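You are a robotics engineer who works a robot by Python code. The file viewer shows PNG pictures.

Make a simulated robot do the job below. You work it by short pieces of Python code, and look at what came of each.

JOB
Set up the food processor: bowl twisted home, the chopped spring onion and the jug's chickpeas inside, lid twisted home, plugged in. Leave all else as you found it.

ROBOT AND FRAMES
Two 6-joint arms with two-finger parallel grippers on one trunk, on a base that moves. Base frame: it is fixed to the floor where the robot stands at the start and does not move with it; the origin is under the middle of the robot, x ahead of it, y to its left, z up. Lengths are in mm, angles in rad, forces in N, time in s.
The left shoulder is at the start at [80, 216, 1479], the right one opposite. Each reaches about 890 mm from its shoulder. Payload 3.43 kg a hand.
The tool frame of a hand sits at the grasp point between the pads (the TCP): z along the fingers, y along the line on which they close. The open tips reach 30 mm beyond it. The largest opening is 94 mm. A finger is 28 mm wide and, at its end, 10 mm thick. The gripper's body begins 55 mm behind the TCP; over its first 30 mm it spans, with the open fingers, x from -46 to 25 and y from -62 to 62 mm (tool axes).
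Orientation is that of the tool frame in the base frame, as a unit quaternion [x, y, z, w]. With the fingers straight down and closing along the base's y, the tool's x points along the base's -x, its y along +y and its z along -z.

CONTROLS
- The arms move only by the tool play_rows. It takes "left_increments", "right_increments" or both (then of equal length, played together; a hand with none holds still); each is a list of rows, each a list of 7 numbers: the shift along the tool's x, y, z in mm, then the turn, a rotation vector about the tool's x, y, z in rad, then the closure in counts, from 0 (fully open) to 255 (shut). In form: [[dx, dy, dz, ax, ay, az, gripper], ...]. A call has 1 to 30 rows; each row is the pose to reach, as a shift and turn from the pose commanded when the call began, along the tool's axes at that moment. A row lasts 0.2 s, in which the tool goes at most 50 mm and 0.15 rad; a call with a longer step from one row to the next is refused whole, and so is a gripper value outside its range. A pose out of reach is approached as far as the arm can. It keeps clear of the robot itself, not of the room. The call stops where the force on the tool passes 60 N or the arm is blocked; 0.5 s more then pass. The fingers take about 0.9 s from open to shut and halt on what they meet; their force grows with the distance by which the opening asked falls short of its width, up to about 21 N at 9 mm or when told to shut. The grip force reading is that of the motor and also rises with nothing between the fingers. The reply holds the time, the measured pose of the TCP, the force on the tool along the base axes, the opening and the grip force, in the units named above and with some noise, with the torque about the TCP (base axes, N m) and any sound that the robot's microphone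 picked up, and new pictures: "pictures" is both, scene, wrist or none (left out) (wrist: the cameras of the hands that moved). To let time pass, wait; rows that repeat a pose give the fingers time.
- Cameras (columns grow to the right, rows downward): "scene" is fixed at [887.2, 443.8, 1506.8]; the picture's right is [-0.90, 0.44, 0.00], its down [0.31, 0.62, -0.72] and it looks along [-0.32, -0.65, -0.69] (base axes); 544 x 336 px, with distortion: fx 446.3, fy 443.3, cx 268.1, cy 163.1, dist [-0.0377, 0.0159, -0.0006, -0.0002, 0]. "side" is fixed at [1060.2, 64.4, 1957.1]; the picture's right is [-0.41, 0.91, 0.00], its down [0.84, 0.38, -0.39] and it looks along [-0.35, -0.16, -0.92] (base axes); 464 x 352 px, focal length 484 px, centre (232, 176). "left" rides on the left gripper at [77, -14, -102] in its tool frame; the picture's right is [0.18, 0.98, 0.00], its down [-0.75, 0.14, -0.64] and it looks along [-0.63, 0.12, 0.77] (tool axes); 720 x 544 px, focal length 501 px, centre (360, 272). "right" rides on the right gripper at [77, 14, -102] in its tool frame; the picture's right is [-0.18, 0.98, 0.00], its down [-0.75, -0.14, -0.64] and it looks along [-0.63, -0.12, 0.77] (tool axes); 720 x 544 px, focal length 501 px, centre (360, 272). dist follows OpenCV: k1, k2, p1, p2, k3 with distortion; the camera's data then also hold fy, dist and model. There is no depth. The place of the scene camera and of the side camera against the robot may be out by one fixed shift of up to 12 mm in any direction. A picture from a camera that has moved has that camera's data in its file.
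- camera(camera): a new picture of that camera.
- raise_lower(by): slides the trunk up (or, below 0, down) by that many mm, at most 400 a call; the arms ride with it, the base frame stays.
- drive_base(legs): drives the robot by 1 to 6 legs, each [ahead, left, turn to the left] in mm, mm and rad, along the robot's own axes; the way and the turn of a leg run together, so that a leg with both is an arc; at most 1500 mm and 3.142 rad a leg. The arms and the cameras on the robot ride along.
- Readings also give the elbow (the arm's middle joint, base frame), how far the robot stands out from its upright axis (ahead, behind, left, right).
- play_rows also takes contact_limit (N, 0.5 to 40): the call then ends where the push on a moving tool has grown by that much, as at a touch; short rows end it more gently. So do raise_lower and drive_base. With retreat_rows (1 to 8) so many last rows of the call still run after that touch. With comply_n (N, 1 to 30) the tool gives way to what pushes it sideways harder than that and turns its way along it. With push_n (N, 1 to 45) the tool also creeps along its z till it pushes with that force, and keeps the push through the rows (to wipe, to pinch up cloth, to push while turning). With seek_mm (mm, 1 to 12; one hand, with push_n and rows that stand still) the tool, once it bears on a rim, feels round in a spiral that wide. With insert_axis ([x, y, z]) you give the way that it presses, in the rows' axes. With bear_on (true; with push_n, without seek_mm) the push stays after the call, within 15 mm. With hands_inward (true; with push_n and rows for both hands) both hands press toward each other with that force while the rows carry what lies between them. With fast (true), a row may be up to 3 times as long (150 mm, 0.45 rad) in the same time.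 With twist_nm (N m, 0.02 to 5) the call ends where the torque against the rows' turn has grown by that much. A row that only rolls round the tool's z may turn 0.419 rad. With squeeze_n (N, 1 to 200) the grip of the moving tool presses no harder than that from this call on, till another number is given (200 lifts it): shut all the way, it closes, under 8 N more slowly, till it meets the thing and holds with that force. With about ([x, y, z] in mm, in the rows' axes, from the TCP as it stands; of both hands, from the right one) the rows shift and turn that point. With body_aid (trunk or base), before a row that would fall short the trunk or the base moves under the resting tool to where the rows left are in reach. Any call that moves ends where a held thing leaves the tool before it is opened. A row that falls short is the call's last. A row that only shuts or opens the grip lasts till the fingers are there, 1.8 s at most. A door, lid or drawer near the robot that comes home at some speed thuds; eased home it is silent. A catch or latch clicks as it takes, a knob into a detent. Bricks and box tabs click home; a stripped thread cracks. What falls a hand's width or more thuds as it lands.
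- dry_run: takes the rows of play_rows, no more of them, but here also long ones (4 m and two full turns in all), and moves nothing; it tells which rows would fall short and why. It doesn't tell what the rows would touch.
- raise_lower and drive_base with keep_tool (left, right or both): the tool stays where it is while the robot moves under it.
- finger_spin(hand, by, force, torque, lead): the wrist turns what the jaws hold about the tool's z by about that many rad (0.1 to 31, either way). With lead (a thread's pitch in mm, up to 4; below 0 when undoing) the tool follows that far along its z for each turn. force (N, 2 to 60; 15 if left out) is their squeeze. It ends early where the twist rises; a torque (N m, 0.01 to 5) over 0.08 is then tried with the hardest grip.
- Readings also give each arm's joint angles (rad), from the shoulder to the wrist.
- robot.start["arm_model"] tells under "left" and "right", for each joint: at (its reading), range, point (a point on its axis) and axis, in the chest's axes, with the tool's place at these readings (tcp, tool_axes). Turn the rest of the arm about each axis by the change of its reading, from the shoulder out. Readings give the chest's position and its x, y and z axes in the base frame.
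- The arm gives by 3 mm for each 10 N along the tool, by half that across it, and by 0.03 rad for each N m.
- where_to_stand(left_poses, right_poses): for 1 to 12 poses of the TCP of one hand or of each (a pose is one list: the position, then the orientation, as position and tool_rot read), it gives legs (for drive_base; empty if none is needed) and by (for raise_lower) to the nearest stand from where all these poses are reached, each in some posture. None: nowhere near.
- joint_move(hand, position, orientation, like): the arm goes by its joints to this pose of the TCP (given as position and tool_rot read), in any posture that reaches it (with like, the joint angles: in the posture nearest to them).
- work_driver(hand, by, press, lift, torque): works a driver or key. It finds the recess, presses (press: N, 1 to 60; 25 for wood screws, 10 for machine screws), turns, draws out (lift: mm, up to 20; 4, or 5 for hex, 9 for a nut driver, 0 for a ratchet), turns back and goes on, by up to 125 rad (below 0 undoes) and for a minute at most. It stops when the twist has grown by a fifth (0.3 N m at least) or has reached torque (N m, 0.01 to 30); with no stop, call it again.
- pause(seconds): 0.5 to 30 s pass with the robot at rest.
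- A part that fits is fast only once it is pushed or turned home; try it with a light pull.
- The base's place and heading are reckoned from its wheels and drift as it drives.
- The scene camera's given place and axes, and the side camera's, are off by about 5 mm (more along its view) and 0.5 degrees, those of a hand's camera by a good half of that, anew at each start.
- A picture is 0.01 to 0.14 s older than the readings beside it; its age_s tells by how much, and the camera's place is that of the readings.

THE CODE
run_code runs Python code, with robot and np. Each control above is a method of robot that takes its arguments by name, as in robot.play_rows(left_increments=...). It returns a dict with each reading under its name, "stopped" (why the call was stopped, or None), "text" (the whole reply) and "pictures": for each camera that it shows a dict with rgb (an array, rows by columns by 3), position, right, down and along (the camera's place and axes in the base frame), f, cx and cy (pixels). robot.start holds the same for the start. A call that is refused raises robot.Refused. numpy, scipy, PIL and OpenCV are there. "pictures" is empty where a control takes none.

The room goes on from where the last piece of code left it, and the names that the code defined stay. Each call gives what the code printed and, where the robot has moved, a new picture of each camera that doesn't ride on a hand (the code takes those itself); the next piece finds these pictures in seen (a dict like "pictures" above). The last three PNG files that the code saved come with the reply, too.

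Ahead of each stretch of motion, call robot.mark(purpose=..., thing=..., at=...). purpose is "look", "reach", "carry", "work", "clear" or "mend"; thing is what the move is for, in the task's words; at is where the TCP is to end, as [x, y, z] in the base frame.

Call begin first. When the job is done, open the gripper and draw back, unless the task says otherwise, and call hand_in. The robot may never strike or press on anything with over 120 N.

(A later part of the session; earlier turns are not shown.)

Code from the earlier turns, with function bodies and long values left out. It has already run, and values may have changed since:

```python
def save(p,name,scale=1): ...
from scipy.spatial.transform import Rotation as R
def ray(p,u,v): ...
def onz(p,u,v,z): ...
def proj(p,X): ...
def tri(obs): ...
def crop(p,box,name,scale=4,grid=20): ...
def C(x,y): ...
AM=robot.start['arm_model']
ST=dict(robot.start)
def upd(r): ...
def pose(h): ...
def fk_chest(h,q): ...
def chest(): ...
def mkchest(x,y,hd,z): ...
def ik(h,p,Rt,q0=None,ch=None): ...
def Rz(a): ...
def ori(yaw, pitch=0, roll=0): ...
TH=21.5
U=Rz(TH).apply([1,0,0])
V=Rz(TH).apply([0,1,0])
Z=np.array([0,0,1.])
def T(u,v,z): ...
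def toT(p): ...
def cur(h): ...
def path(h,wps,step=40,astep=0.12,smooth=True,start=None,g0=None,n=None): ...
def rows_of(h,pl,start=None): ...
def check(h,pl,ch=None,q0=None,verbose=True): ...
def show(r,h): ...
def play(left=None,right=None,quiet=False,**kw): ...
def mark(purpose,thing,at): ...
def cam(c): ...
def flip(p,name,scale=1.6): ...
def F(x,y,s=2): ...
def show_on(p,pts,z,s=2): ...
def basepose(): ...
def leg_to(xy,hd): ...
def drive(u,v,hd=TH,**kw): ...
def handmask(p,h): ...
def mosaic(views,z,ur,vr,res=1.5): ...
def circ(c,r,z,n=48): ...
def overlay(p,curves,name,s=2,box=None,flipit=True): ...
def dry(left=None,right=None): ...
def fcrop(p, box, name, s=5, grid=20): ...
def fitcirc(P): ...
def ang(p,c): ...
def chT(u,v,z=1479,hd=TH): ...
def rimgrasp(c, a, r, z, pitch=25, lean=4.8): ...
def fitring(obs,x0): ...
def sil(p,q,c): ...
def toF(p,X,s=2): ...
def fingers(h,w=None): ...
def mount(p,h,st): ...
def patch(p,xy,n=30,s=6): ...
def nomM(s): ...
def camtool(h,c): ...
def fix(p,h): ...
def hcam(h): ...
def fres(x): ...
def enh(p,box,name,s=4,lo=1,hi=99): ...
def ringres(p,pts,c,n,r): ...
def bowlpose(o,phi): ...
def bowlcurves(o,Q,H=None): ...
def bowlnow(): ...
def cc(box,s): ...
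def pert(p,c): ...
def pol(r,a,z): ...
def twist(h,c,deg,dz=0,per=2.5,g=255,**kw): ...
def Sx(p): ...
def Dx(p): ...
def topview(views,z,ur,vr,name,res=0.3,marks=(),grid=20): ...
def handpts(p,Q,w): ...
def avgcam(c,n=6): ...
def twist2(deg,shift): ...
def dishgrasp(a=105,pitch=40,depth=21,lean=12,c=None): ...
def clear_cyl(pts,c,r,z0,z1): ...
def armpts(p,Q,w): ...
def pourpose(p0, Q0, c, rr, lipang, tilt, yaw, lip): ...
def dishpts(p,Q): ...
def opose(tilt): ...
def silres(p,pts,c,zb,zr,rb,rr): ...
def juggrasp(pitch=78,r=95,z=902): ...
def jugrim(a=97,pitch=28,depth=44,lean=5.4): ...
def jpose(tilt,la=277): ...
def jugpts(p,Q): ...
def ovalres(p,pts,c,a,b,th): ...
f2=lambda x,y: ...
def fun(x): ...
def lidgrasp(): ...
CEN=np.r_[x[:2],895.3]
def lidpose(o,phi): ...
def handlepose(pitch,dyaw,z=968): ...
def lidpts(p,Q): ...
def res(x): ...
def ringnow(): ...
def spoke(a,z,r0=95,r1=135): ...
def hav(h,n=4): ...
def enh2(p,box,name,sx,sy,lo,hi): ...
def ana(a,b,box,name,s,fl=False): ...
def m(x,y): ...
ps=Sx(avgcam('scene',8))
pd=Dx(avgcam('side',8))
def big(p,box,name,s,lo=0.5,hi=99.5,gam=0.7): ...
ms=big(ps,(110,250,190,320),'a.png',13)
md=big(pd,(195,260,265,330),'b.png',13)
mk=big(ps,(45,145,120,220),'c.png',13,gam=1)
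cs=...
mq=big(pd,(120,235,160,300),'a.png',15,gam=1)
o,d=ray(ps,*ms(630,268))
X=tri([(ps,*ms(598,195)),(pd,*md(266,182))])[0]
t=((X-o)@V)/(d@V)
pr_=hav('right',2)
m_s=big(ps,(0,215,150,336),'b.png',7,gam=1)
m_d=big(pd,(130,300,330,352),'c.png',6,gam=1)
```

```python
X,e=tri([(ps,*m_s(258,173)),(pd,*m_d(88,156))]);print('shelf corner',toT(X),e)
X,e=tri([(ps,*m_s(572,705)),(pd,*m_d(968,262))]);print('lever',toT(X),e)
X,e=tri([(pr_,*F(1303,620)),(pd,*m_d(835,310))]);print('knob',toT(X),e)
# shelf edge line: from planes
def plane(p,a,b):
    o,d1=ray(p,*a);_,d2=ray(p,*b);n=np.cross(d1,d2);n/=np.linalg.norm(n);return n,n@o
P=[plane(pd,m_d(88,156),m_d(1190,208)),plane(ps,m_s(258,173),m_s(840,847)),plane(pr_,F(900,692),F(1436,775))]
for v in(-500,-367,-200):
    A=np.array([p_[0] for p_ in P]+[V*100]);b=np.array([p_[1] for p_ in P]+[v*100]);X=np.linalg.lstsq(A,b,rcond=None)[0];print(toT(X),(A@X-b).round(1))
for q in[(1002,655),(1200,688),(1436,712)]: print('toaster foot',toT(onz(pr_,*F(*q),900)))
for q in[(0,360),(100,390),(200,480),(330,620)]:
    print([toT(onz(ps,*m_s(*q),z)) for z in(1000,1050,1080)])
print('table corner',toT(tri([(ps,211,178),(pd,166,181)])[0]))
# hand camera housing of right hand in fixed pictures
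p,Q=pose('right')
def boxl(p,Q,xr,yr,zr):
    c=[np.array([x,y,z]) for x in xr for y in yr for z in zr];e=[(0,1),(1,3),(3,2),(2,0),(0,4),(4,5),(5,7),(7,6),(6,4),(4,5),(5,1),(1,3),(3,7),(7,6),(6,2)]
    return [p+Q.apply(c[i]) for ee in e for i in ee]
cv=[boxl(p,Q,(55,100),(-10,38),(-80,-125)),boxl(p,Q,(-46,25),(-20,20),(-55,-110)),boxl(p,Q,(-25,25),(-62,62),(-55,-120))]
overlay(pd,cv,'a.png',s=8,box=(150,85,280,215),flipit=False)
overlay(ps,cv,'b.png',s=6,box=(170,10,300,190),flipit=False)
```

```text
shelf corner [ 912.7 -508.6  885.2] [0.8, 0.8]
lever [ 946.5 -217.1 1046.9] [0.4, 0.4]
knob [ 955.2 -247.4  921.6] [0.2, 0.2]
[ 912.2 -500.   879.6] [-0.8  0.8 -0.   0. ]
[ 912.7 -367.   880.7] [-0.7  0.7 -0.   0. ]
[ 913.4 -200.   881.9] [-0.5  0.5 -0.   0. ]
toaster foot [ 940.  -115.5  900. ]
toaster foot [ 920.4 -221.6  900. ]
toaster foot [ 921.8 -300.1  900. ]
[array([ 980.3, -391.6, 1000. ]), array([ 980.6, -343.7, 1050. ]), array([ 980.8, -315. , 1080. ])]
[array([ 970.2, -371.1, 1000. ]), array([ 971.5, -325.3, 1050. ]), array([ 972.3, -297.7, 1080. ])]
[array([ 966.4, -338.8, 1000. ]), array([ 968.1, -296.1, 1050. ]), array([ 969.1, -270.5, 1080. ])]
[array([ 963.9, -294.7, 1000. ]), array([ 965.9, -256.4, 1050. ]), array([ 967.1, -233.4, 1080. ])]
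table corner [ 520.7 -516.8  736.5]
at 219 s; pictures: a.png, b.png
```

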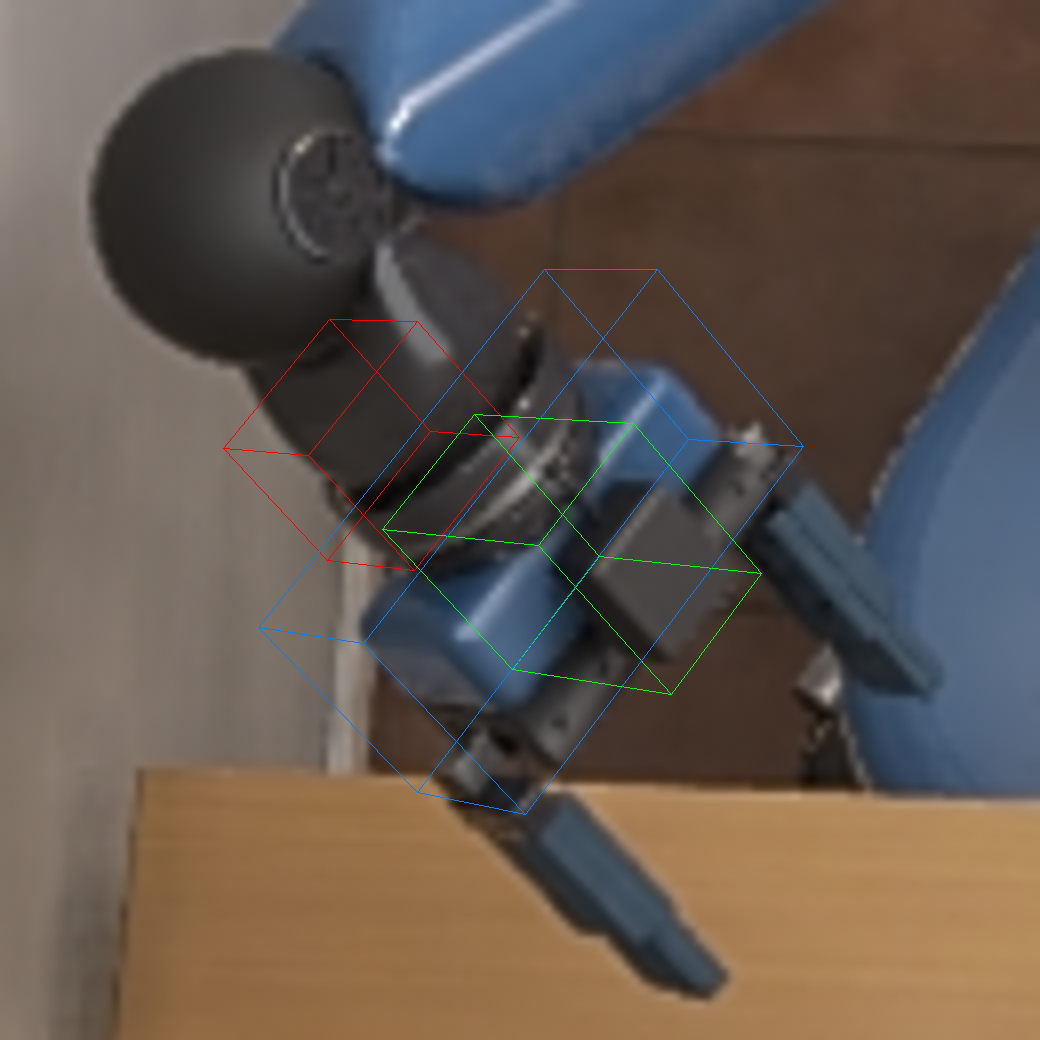

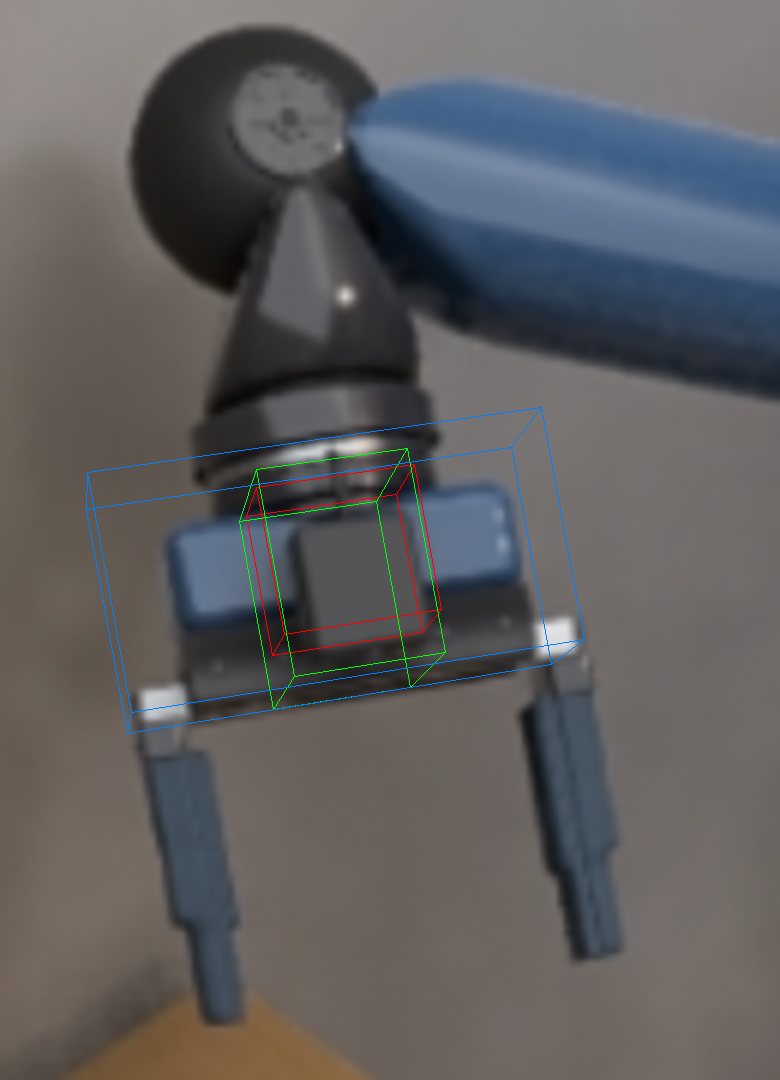

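```python
m_d=big(pd,(230,0,464,200),'a.png',5,gam=0.7)
m_s=big(ps,(380,0,544,336),'b.png',3.2,gam=0.7)
def toolQ(z,x):
    z=np.array(z,float);z/=np.linalg.norm(z);x=np.array(x,float);x-=z*(x@z);x/=np.linalg.norm(x);return R.from_matrix(np.c_[x,np.cross(z,x),z])
th=np.radians(15)
Qp=toolQ(-Z*np.cos(th)-U*np.sin(th),U);pp=T(826,-367,832)
Qi=toolQ(U*np.cos(th)-V*np.sin(th),V);pi_=T(766,-495,931)
for bu,bv,cz in[(250,20,1330),(270,20,1370),(290,20,1400),(330,20,1450),(290,60,1380),(270,0,1370)]:
    ch=chT(bu,bv,cz)
    q1,e1=ik('right',pp,Qp,[0.3,0.7,0,0.8,0,-1.6,2.7],ch)
    q2,e2=ik('right',pi_,Qi,[0.7,0.2,0,1.2,0.8,-0.8,1.0],ch)
    q3,e3=ik('right',pi_,Qi,[0.7,0.2,0,1.2,-0.8,0.8,2.0],ch)
    print((bu,bv,cz),q1.round(2),round(e1,1),q2.round(2),round(e2,1),q3.round(2),round(e3,1))
```

```text
(250, 20, 1330) [ 0.3   0.69  0.    0.86 -0.08 -1.8   2.83] 0.0 [ 0.8  -0.03  0.    1.61  1.56 -0.54  0.01] 0.0 [ 0.8  -0.03  0.    1.57 -1.44  0.54  3.  ] 8.8
(270, 20, 1370) [ 0.31  0.63  0.    0.83 -0.08 -1.71  2.83] 0.0 [ 0.85 -0.05  0.    1.5   1.75 -0.6  -0.22] 0.0 [ 0.85 -0.05  0.    1.5  -1.39  0.6   2.92] 0.0
(290, 20, 1400) [ 0.32  0.58  0.    0.83 -0.08 -1.66  2.82] 0.0 [ 0.89 -0.06  0.    1.41  1.86 -0.66 -0.36] 0.0 [ 0.89 -0.06  0.    1.41 -1.28  0.66  2.78] 0.0
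(330, 20, 1450) [ 0.35  0.49  0.    0.82 -0.09 -1.56  2.8 ] 0.0 [ 1.   -0.07  0.    1.25  1.97 -0.82 -0.55] 0.0 [ 1.   -0.07  0.    1.25 -1.17  0.82  2.59] 0.0
(290, 60, 1380) [ 0.39  0.62  0.    0.82 -0.1  -1.68  2.75] 0.0 [ 0.97  0.01  0.    1.4   1.76 -0.72 -0.24] 0.0 [ 0.97  0.01  0.    1.4  -1.38  0.72  2.9 ] 0.0
(270, 0, 1370) [ 0.28  0.61  0.    0.88 -0.07 -1.74  2.86] 0.0 [ 0.8  -0.09  0.    1.54  1.77 -0.55 -0.23] 0.0 [ 0.8  -0.09  0.    1.54 -1.37  0.55  2.91] 0.0
at 219 s; pictures: a.png, b.png
```

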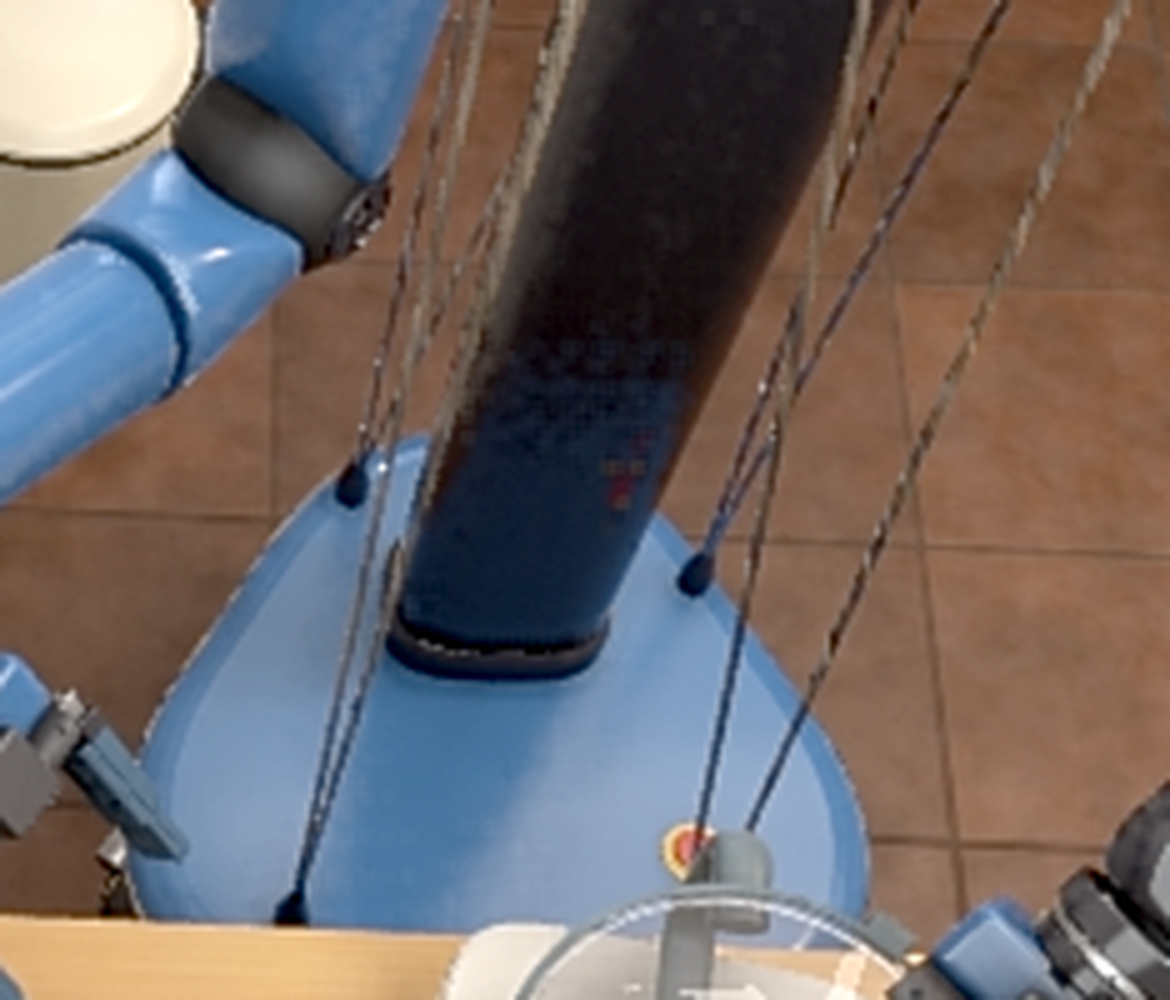

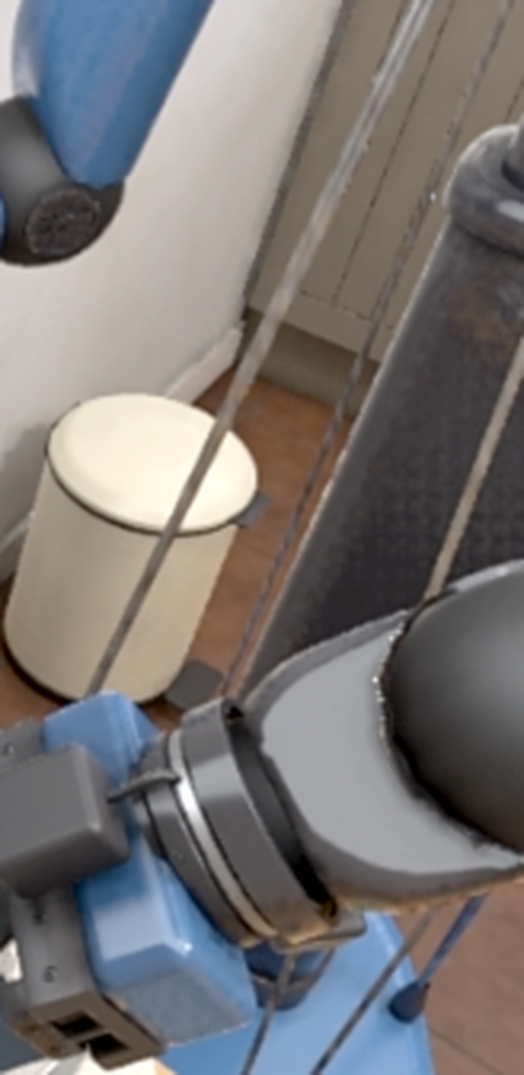

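```python
print(robot.start['pictures'].keys(), robot.start['stands out'], robot.start['robot x, y, heading'])
pics={k:v for k,v in globals().items() if isinstance(v,dict) and 'rgb' in v}
print([(k,v['rgb'].shape[:2],toT(v['position']).round(0).tolist()) for k,v in pics.items() if v['rgb'].shape[0]==544])
for z in(250,300,350): print(toT(onz(pd,*m_d(292,910),z)),toT(onz(pd,*m_d(350,490),z)),toT(onz(pd,*m_d(693,578),z)))
sp=robot.start['pictures']
for k,nm in(('left','a.png'),('right','b.png')):
    if k in sp: flip(sp[k],nm,1.3)
```

```text
dict_keys(['scene', 'right', 'left', 'side']) [585.0, 377.0, 365.0, 373.0] [3.3, 0.1, 0.004]
[('L', (544, 720), [507.0, 21.0, 1069.0]), ('Rr', (544, 720), [273.0, -399.0, 1116.0]), ('L1', (544, 720), [407.0, 153.0, 1150.0]), ('L2', (544, 720), [325.0, 593.0, 1150.0]), ('R2', (544, 720), [395.0, 30.0, 1116.0]), ('R3', (544, 720), [378.0, 30.0, 1167.0]), ('L3', (544, 720), [273.0, 644.0, 1193.0]), ('L4', (544, 720), [268.0, 654.0, 1194.0]), ('L5', (544, 720), [124.0, 845.0, 1199.0]), ('L6', (544, 720), [-5.0, 1016.0, 1187.0]), ('L7', (544, 720), [-54.0, 1038.0, 1208.0]), ('L8', (544, 720), [85.0, 920.0, 1201.0]), ('L9', (544, 720), [202.0, 820.0, 1200.0]), ('L10', (544, 720), [325.0, 731.0, 1213.0]), ('L11', (544, 720), [605.0, 1070.0, 1144.0]), ('R11', (544, 720), [674.0, 368.0, 1097.0]), ('L12', (544, 720), [818.0, 891.0, 1048.0]), ('L13', (544, 720), [882.0, 863.0, 961.0]), ('L14', (544, 720), [731.0, 853.0, 1096.0]), ('L15', (544, 720), [620.0, 235.0, 1188.0]), ('R15', (544, 720), [563.0, -246.0, 1189.0]), ('L11f', (544, 720), [602.0, 1072.0, 1140.0]), ('L12f', (544, 720), [815.0, 894.0, 1046.0]), ('L13f', (544, 720), [879.0, 866.0, 958.0]), ('L14f', (544, 720), [728.0, 856.0, 1093.0]), ('L15f', (544, 720), [617.0, 238.0, 1185.0]),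 ('L16', (544, 720), [595.0, -150.0, 1109.0]), ('R16', (544, 720), [572.0, -440.0, 1059.0]), ('R17', (544, 720), [573.0, -442.0, 1059.0]), ('R18', (544, 720), [573.0, -441.0, 1059.0]), ('R19', (544, 720), [574.0, -252.0, 917.0]), ('R20', (544, 720), [577.0, -255.0, 914.0]), ('R21', (544, 720), [577.0, -255.0, 915.0]), ('R22', (544, 720), [529.0, -234.0, 882.0]), ('R22b', (544, 720), [529.0, -231.0, 881.0]), ('L1f', (544, 720), [403.0, 154.0, 1149.0]), ('L1g', (544, 720), [403.0, 162.0, 1149.0]), ('L23', (544, 720), [429.0, 184.0, 920.0]), ('R23', (544, 720), [539.0, -412.0, 1065.0]), ('L24', (544, 720), [464.0, 171.0, 842.0]), ('L25', (544, 720), [652.0, 140.0, 1145.0]), ('R25', (544, 720), [539.0, -412.0, 1065.0]), ('L26', (544, 720), [572.0, -8.0, 1149.0]), ('R26', (544, 720), [539.0, -412.0, 1065.0]), ('L27', (544, 720), [463.0, 173.0, 846.0]), ('L28', (544, 720), [459.0, 389.0, 1044.0]), ('L29', (544, 720), [496.0, 380.0, 966.0]), ('L30', (544, 720), [672.0, 115.0, 1215.0]), ('R30', (544, 720), [540.0, -412.0, 1065.0]), ('L31', (544, 720), [589.0, 5.0, 1128.0]), ('R31', (544, 720), [540.0, -412.0, 1065.0]), ('L32', (544, 720), [496.0, 380.0, 969.0]), ('L2f', (544, 720), [320.0, 593.0, 1148.0]), ('L2g', (544, 720), [318.0, 604.0, 1148.0]), ('pl_', (544, 720), [639.0, 63.0, 1084.0]), ('L33', (544, 720), [538.0, 535.0, 895.0]), ('L34', (544, 720), [593.0, 562.0, 832.0]), ('R34', (544, 720), [538.0, -414.0, 1015.0]), ('L35', (544, 720), [575.0, -64.0, 1120.0]), ('R35', (544, 720), [538.0, -414.0, 1015.0]), ('pr_', (544, 720), [538.0, -411.0, 1018.0]), ('pr0', (544, 720), [539.0, -412.0, 1016.0]), ('pr2', (544, 720), [539.0, -412.0, 1016.0]), ('prA', (544, 720), [537.0, -412.0, 1017.0]), ('plA', (544, 720), [640.0, 64.0, 1084.0]), ('prB', (544, 720), [538.0, -411.0, 1018.0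]), ('plB', (544, 720), [655.0, 77.0, 1083.0])]
[ 313.7 -134.   250. ] [-58.5 -86.1 250. ] [ 11.5 188.9 250. ]
[ 334.  -139.5  300. ] [-27.3 -93.  300. ] [ 40.7 173.9 300. ]
[ 354.3 -145.1  350. ] [  3.9 -99.9 350. ] [ 69.8 158.9 350. ]
at 219 s; pictures: a.png, b.png
```

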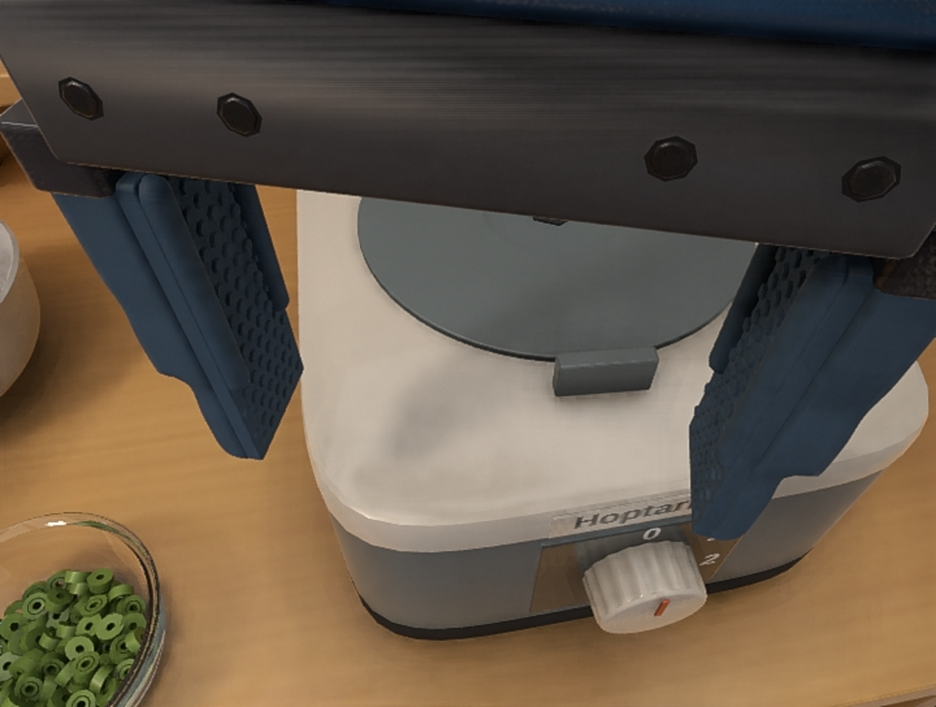

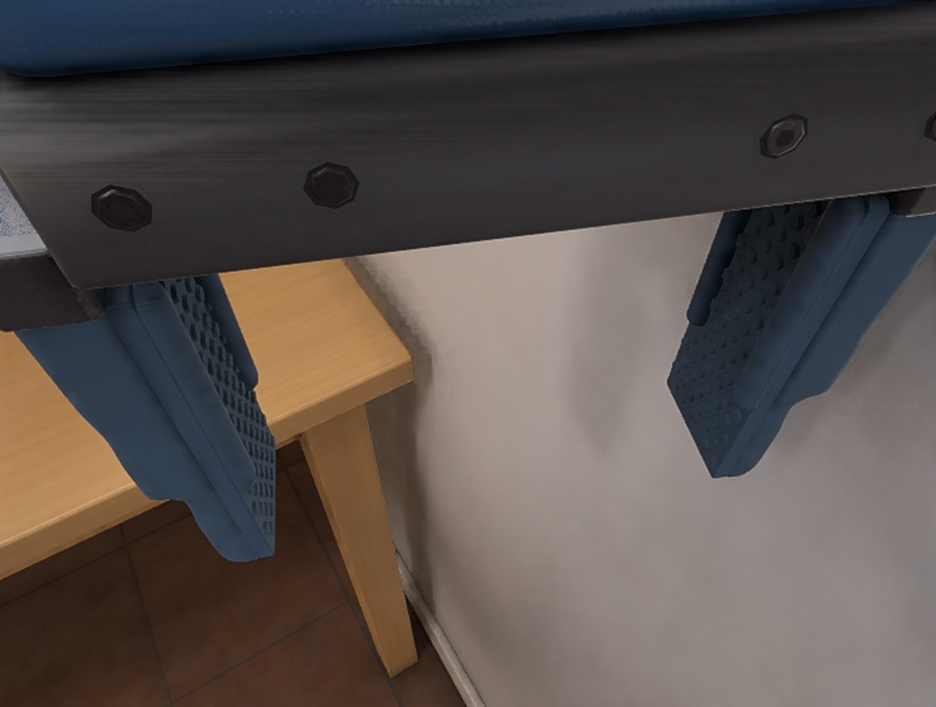

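```python
p,Q=pose('left');zt=Q.apply(Z)
zh=np.r_[zt[:2],0];zh/=np.linalg.norm(zh)
lw=[(p+Z*3,Q,0)]
plL0=[(p+Z*2,Q,150),(p+Z*3,Q,40),(p+Z*3,Q,0)]
a=p+Z*3-zt*75+Z*8
parkL=T(600,215,1120);QparkL=ori(TH-20,45)
plL=plL0+[plL0[-1]]+path('left',[(a,Q,0),(parkL,QparkL,0)],step=25,astep=0.08,start=(p+Z*3,Q),g0=0)
pR,QR=pose('right')
hov=T(652,-370,930)
wps=[(pR+(hov-pR)*.33,ori(TH+25,25,45),40),(pR+(hov-pR)*.66,ori(TH+10,8,110),70),(hov,ori(TH,-2,179.9),95)]
plR=path('right',wps,step=40,astep=0.145)
print(len(plL),len(plR))
check('left',plL);check('right',plR)
P=np.vstack([armpts(w[0],w[1],94) for w in plR]);Pt=np.array([toT(x) for x in P]);print(Pt.min(0),Pt.max(0))
print([round(clear_cyl(armpts(w[0],w[1],94),CEN,101,1025,1045),1) for w in plL])
```

```text
18 31
left n 18 ik worst 0.0 jump 0.08 end [ 0.12 -0.25  0.    2.52  0.33 -1.54 -0.36] min [-0.33 -0.25  0.    1.82  0.33 -1.54 -0.49] max [ 0.12  0.22  0.    2.52  0.44 -1.26 -0.35]
right n 31 ik worst 0.0 jump 0.15 end [ 0.42  0.24  0.    1.53 -0.01 -1.8   2.73] min [ 0.41 -0.03  0.    1.53 -0.02 -1.86 -1.42] max [ 0.72  0.24  0.    1.94  0.81 -1.65  2.73]
[ 467.2 -497.6  899.5] [ 756.9 -242.1 1219.4]
[np.float64(8.4), np.float64(9.4), np.float64(9.4), np.float64(9.4), np.float64(16.0), np.float64(30.1), np.float64(46.7), np.float64(59.9), np.float64(63.6), np.float64(61.4), np.float64(59.1), np.float64(61.6), np.float64(70.7), np.float64(84.4), np.float64(99.9), np.float64(115.2), np.float64(129.9), np.float64(137.3)]
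at 219 s; pictures: none, as the robot has not moved
```

```python
parkL=T(615,225,1110);QparkL=ori(TH-20,42)
plL=plL0+[plL0[-1]]+path('left',[(a,Q,0),(parkL,QparkL,0)],step=22,astep=0.07,start=(p+Z*3,Q),g0=0)
wps=[(pR+(hov-pR)*.33,ori(TH+25,25,42),40),(pR+(hov-pR)*.66,ori(TH+10,8,102),70),(hov,ori(TH,0,163),95)]
plR=path('right',wps,step=40,astep=0.145)
print(len(plL),len(plR));check('left',plL);check('right',plR)
n=max(len(plL),len(plR));plL+= [plL[-1]]*(n-len(plL))
d=dry(left=plL,right=plR)
if 'every row' in d['text']:
    mark('clear','lid',parkL)
    r=play(left=plL,right=plR)
    pdC=Dx(avgcam('side',3));psC=Sx(avgcam('scene',3))
    big(pdC,(300,155,440,305),'a.png',7,gam=1);big(psC,(220,170,460,336),'b.png',5,gam=1)
    flip(hcam('right'),'c.png',1.3)
```

```text
20 29
left n 20 ik worst 0.0 jump 0.07 end [ 0.14 -0.19  0.    2.45  0.32 -1.59 -0.38] min [-0.33 -0.19  0.    1.82  0.32 -1.59 -0.49] max [ 0.14  0.22  0.    2.45  0.44 -1.26 -0.36]
right n 29 ik worst 0.0 jump 0.15 end [ 0.43  0.22  0.    1.56  0.   -1.78  2.43] min [ 0.42 -0.03  0.    1.56  0.   -1.86 -1.42] max [ 0.72  0.22  0.    1.94  0.81 -1.65  2.43]
DRY: right hand would fall short: row 24, 25, 26, 27, 28, 29 (row 24: joint 5, 6 at its end (1 is at the shoulder); short by 2.0 mm and 1.571 rad; another posture of the arm reaches the last pose; with body_aid the robot looks for a place from which the rows are in reach)
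at 223 s; pictures: scene, side
```

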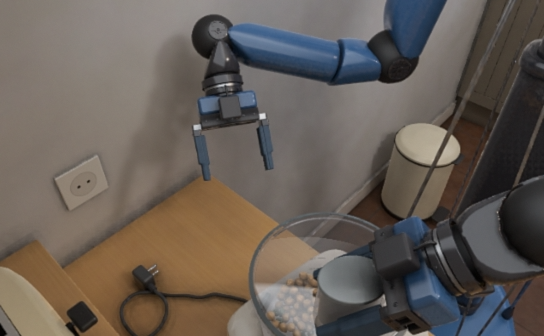

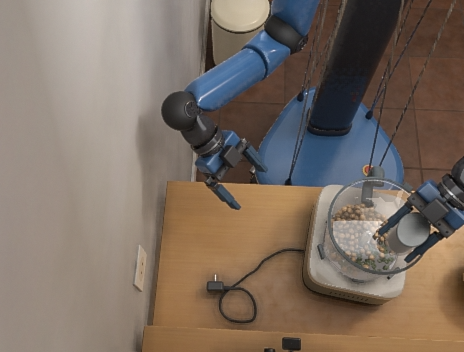

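```python
_rows_of=rows_of
def rows_of(h,pl):
    rows=_rows_of(h,pl);prev=np.zeros(3)
    for r_ in rows:
        v=np.array(r_[3:6]);n=np.linalg.norm(v)
        if n>1e-6:
            alt=-v*(2*np.pi-n)/n
            if np.linalg.norm(alt-prev)<np.linalg.norm(v-prev): v=alt
        r_[3:6]=list(map(float,v));prev=v
    return rows
rr=np.array(rows_of('right',plR));print(np.linalg.norm(np.diff(rr[:,3:6],axis=0),axis=1).round(3))
d=dry(left=plL,right=plR)
```

```text
[0.12  0.141 0.141 0.141 0.141 0.141 0.141 0.141 0.14  0.141 0.141 0.141 0.141 0.141 0.141 0.141 0.141 0.141 0.143 0.146 0.147 0.148 0.15  0.151 0.153 0.155 0.134 0.064]
DRY: every row is in reach
at 227 s; pictures: scene, side
```

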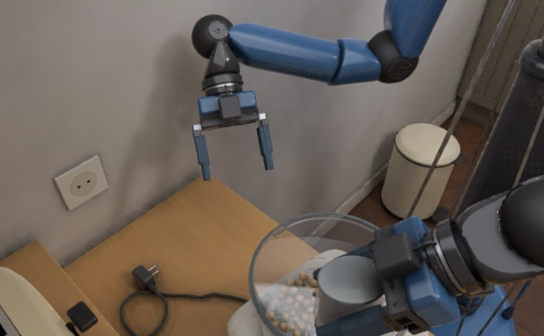

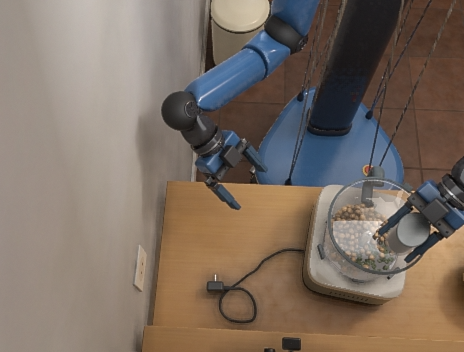

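```python
plR=path('right',wps,step=40,astep=0.145,n=30)
rr=np.array(rows_of('right',plR));print(np.linalg.norm(np.diff(rr[:,3:6],axis=0),axis=1).max())
plL+=[plL[-1]]*(30-len(plL))
mark('clear','lid',parkL)
r=play(left=plL,right=plR)
pdC=Dx(avgcam('side',3));psC=Sx(avgcam('scene',3))
big(pdC,(300,155,440,305),'a.png',7,gam=1);big(psC,(220,170,460,336),'b.png',5,gam=1)
R36=hcam('right');flip(R36,'c.png',1.3)
```

```text
0.14948584795908254
left t 233.7 stop: None | pos [ 497.   436.9 1105.2] T [ 622.5  224.3 1105.2] z [ 0.666  0.001 -0.746] y [-0.01   1.    -0.008] F [-0.5, 0.4, -0.3] M [-0.01, -0.01, 0.0] w 94.2 g 0.0 q [0.152, -0.18, 0.0, 2.426, 0.346, -1.59, -0.396]
   left joints allow a turn about the tool's z of [2.618, -3.316]
   right joints allow a turn about the tool's z of [0.524, -5.411]
  text: ["left joints allow a turn about the tool's z of: [2.618, -3.316]", "right joints allow a turn about the tool's z of: [0.524, -5.411]"]
right t 233.7 stop: None | pos [ 744.4 -105.6  928.9] T [ 653.9 -371.1  928.9] z [ 0.004 -0.001 -1.   ] y [ 0.622 -0.783  0.003] F [0.0, -0.5, 0.2] M [0.03, 0.02, -0.01] w 59.9 g 0.1 q [0.426, 0.216, 0.0, 1.56, 0.002, -1.773, 2.428]
   left joints allow a turn about the tool's z of [2.618, -3.316]
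   right joints allow a turn about the tool's z of [0.524, -5.411]
  text: ["left joints allow a turn about the tool's z of: [2.618, -3.316]", "right joints allow a turn about the tool's z of: [0.524, -5.411]"]
at 235 s; pictures: scene, side, a.png, b.png, c.png
```

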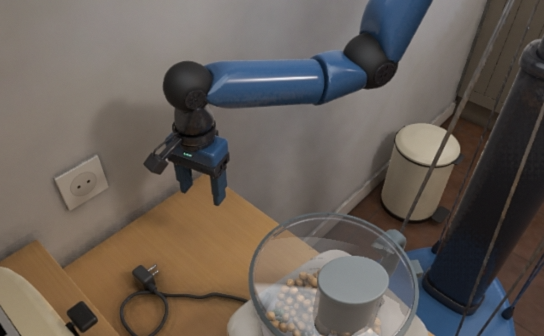

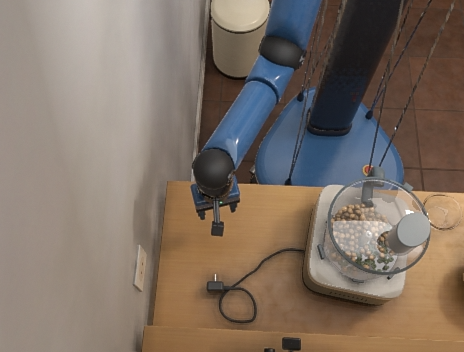

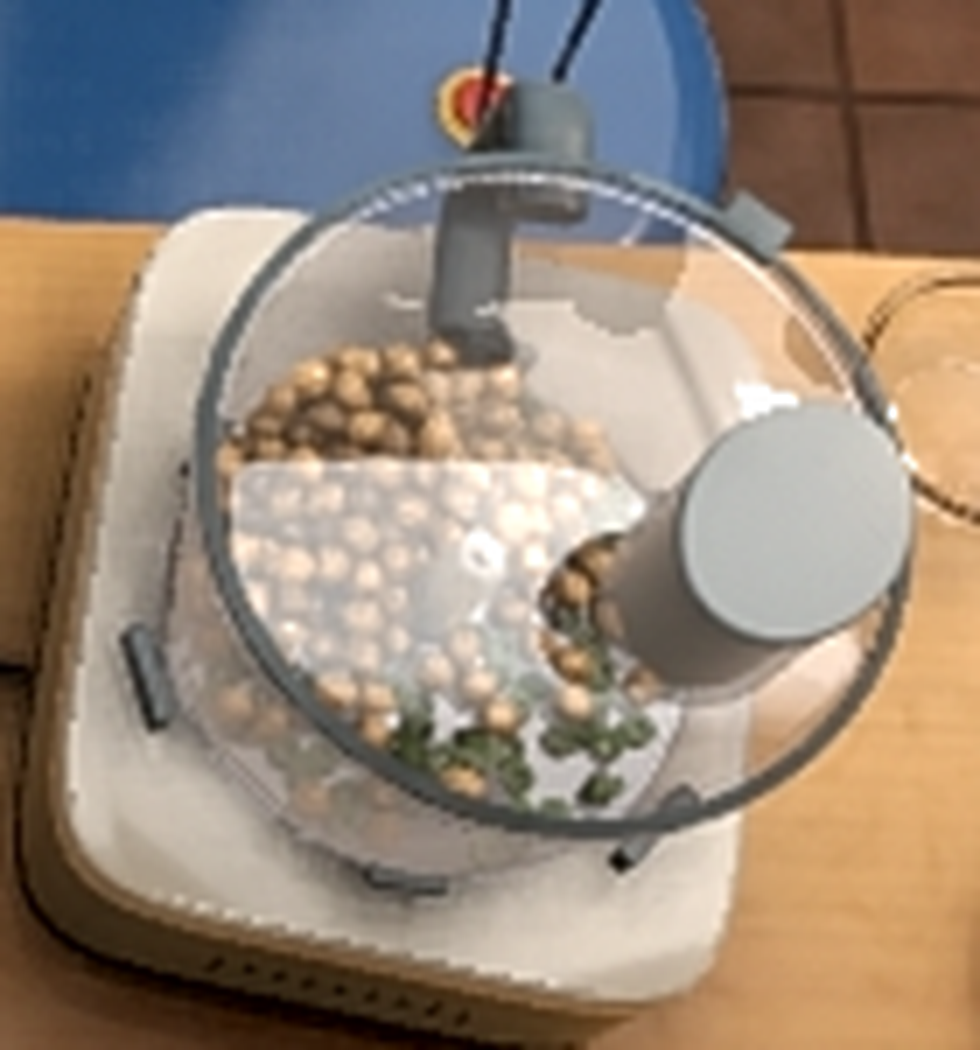

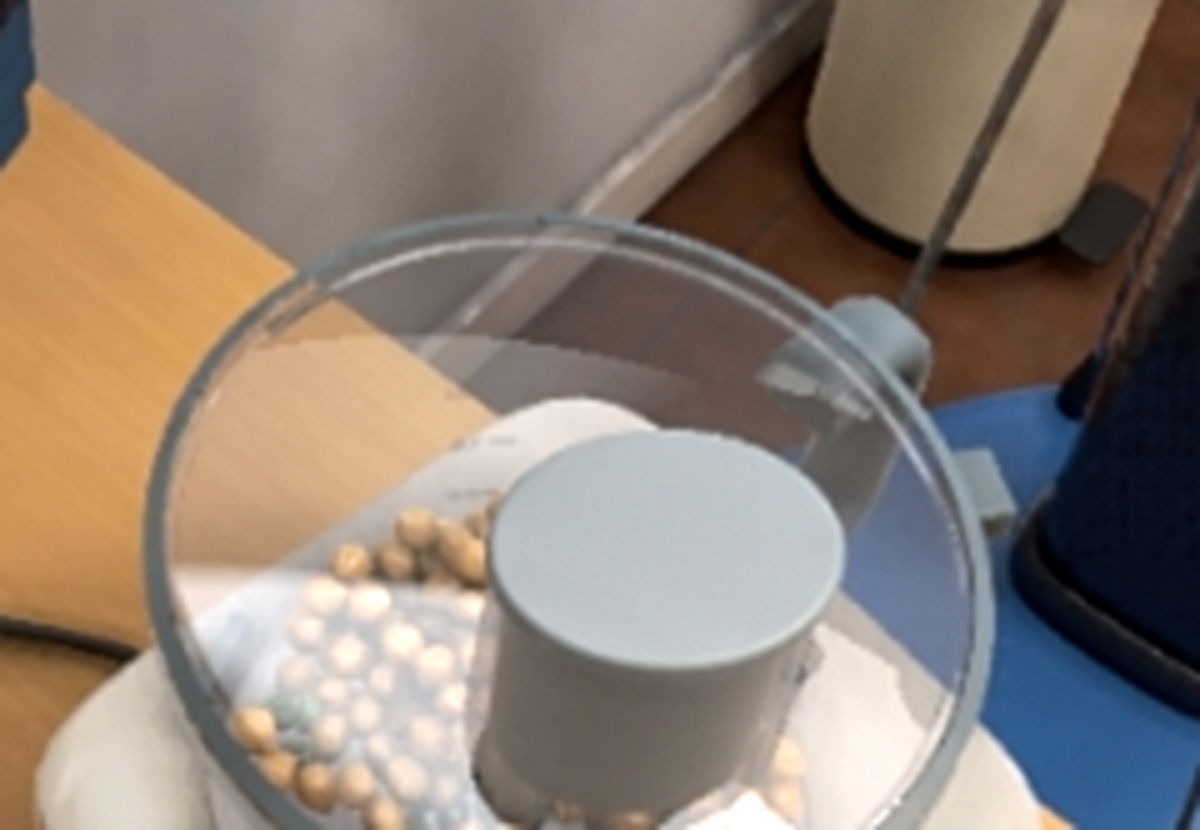

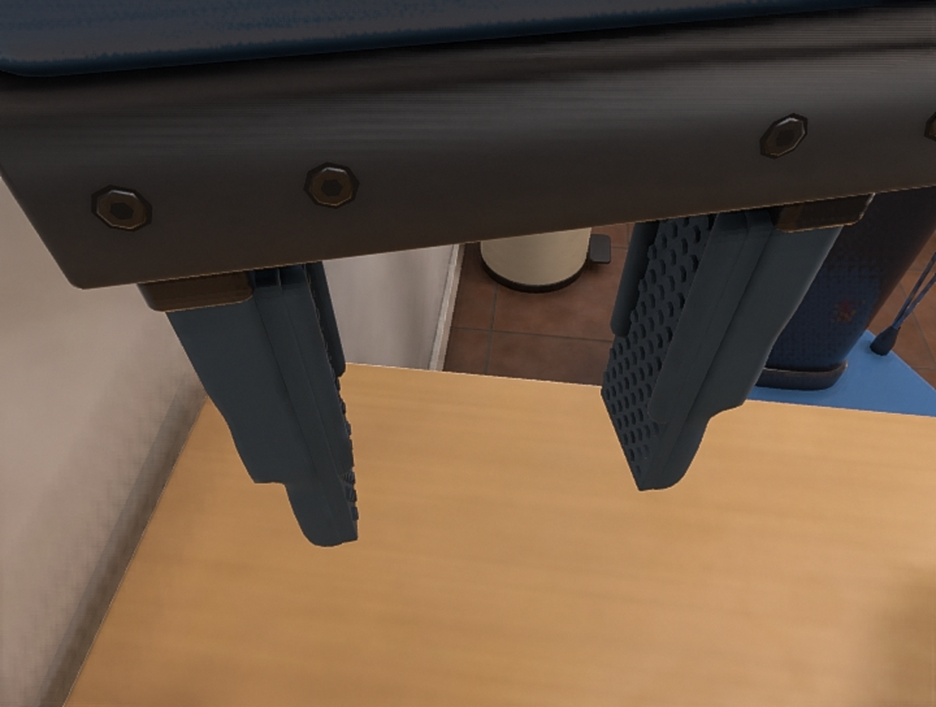

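```python
p,Q=pose('right')
al=np.array([-0.63,-0.12,0.77]);dn=np.array([-0.75,-0.14,-0.64]);rt=np.array([-0.18,0.98,0]);c0=np.array([77,14,-102.])
def cambox(h=12,w=12,l0=0,l1=28):
    return np.array([c0+dn*a*h+rt*b*w-al*l for a in(-1,1) for b in(-1,1) for l in(l0,l1)])
def edges(c,p,Q):
    e=[0,1,3,2,0,4,5,7,6,4,5,1,3,7,6,2];return [p+Q.apply(c[i]) for i in e]
cv=[edges(cambox(),p,Q),boxl(p,Q,(-46,-20),(-16,16),(-70,-105)),boxl(p,Q,(-14,14),(-30,30),(0,30))]
overlay(psC,cv,'a.png',s=8,box=(130,90,245,215),flipit=False)
overlay(pdC,cv,'b.png',s=10,box=(180,140,260,245),flipit=False)
```

```text
at 235 s; pictures: a.png, b.png
```

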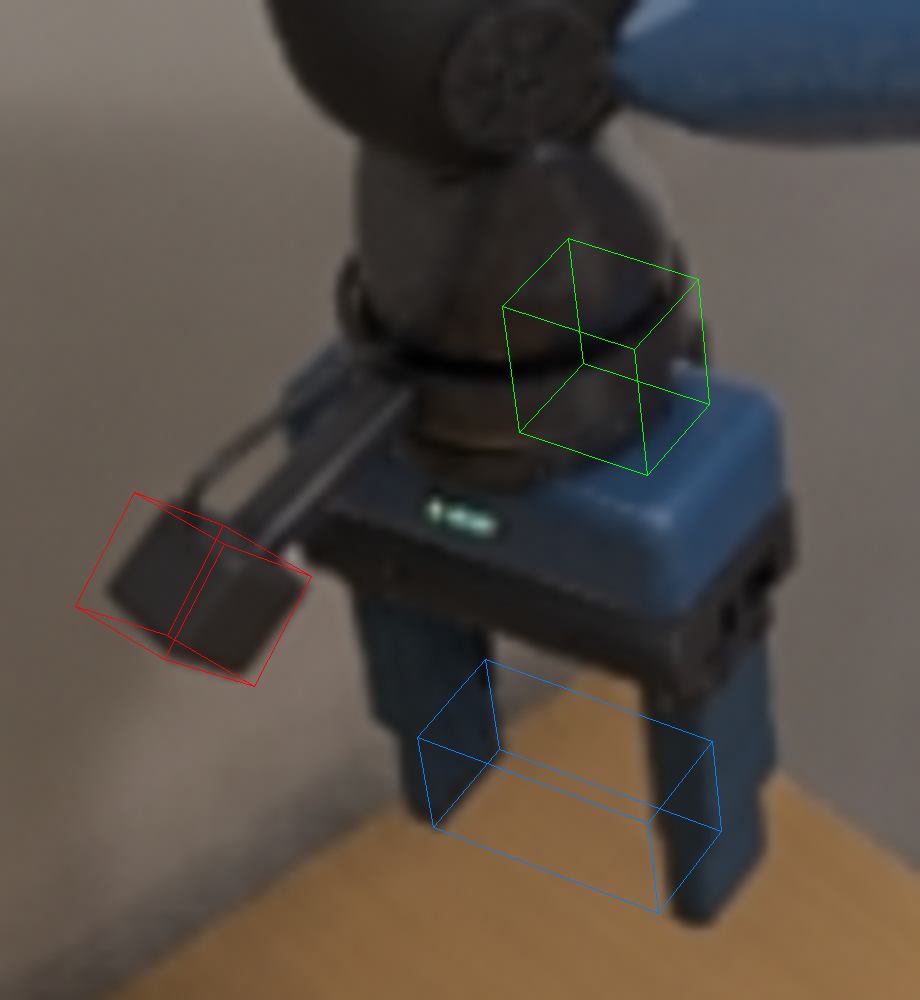

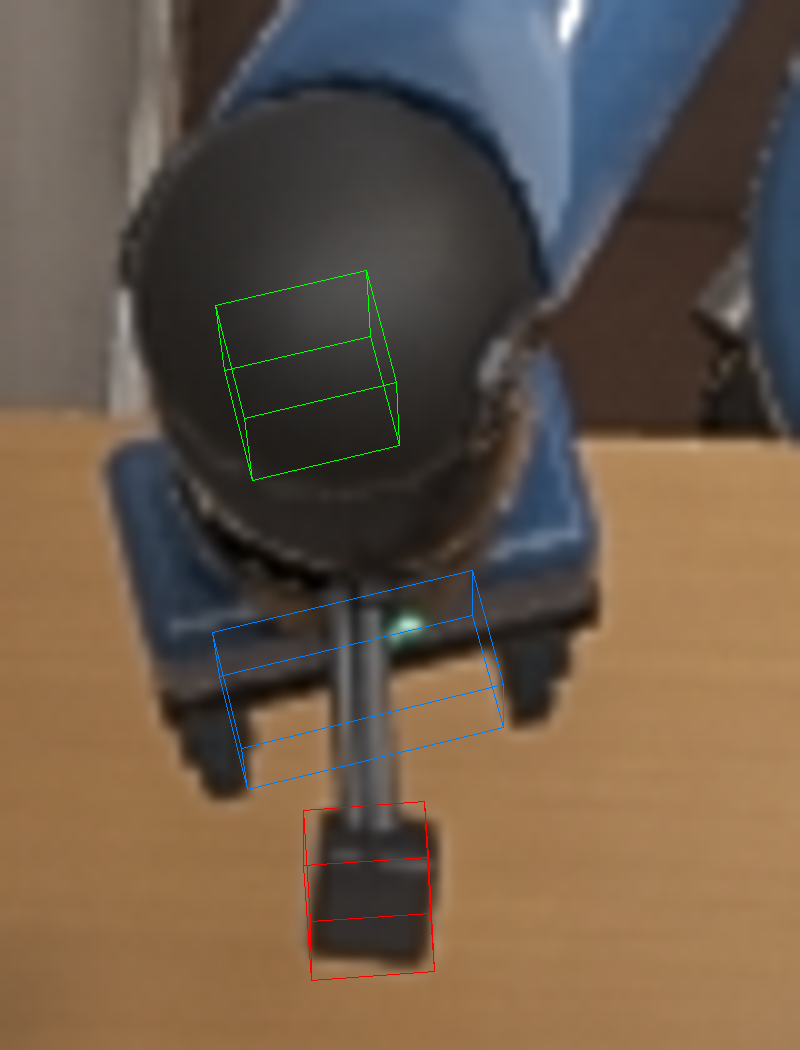

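```python
pb,hb=basepose();print(toT(np.r_[pb,0]),np.degrees(hb),ST['left_elbow'],toT(np.array(ST['left_elbow'])),toT(np.array(ST['right_elbow'])))
ub,vb,_=toT(np.r_[pb,0])
mark('reach','plug',T(826,-367,832))
r=drive(ub+150,vb,np.degrees(hb))
R37=hav('right',3);flip(R37,'a.png',2)
psD=Sx(avgcam('scene',3));pdD=Dx(avgcam('side',3))
p,Q=pose('right')
cv=[edges(cambox(),p,Q),boxl(p,Q,(-14,14),(-30,30),(0,30))]
c=proj(psD,np.array([p]))[0]
overlay(psD,cv,'b.png',s=7,box=(int(c[0]-80),int(c[1]-80),int(c[0]+60),int(c[1]+70)),flipit=False)
```

```text
[176.7  20.1   0. ] 21.886987773997447 [125.6, 296.9, 1085.4] [ 225.7  230.2 1085.4] [ 363.4 -240.2 1105.8]
base [328.5  17.3   0. ] 21.7 None [301.2, 139.7, 1451.9]
left t 237.6 stop: None | pos [ 640.3  492.7 1104.8] T [ 776.3  223.7 1104.8] z [ 0.665 -0.002 -0.747] y [-0.007  1.    -0.009] F [-0.3, 0.5, 0.0] M [0.01, 0.02, -0.01] w 94.2 g 0.0 q [0.152, -0.18, 0.0, 2.426, 0.346, -1.59, -0.396]
right t 237.6 stop: None | pos [887.  -50.2 928. ] T [ 806.9 -371.8  928. ] z [-0.001 -0.003 -1.   ] y [ 0.625 -0.781  0.001] F [0.8, -0.3, -0.9] M [-0.01, 0.0, -0.01] w 59.9 g 0.0 q [0.424, 0.216, 0.0, 1.559, 0.0, -1.775, 2.426]
at 239 s; pictures: scene, side, a.png, b.png
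```

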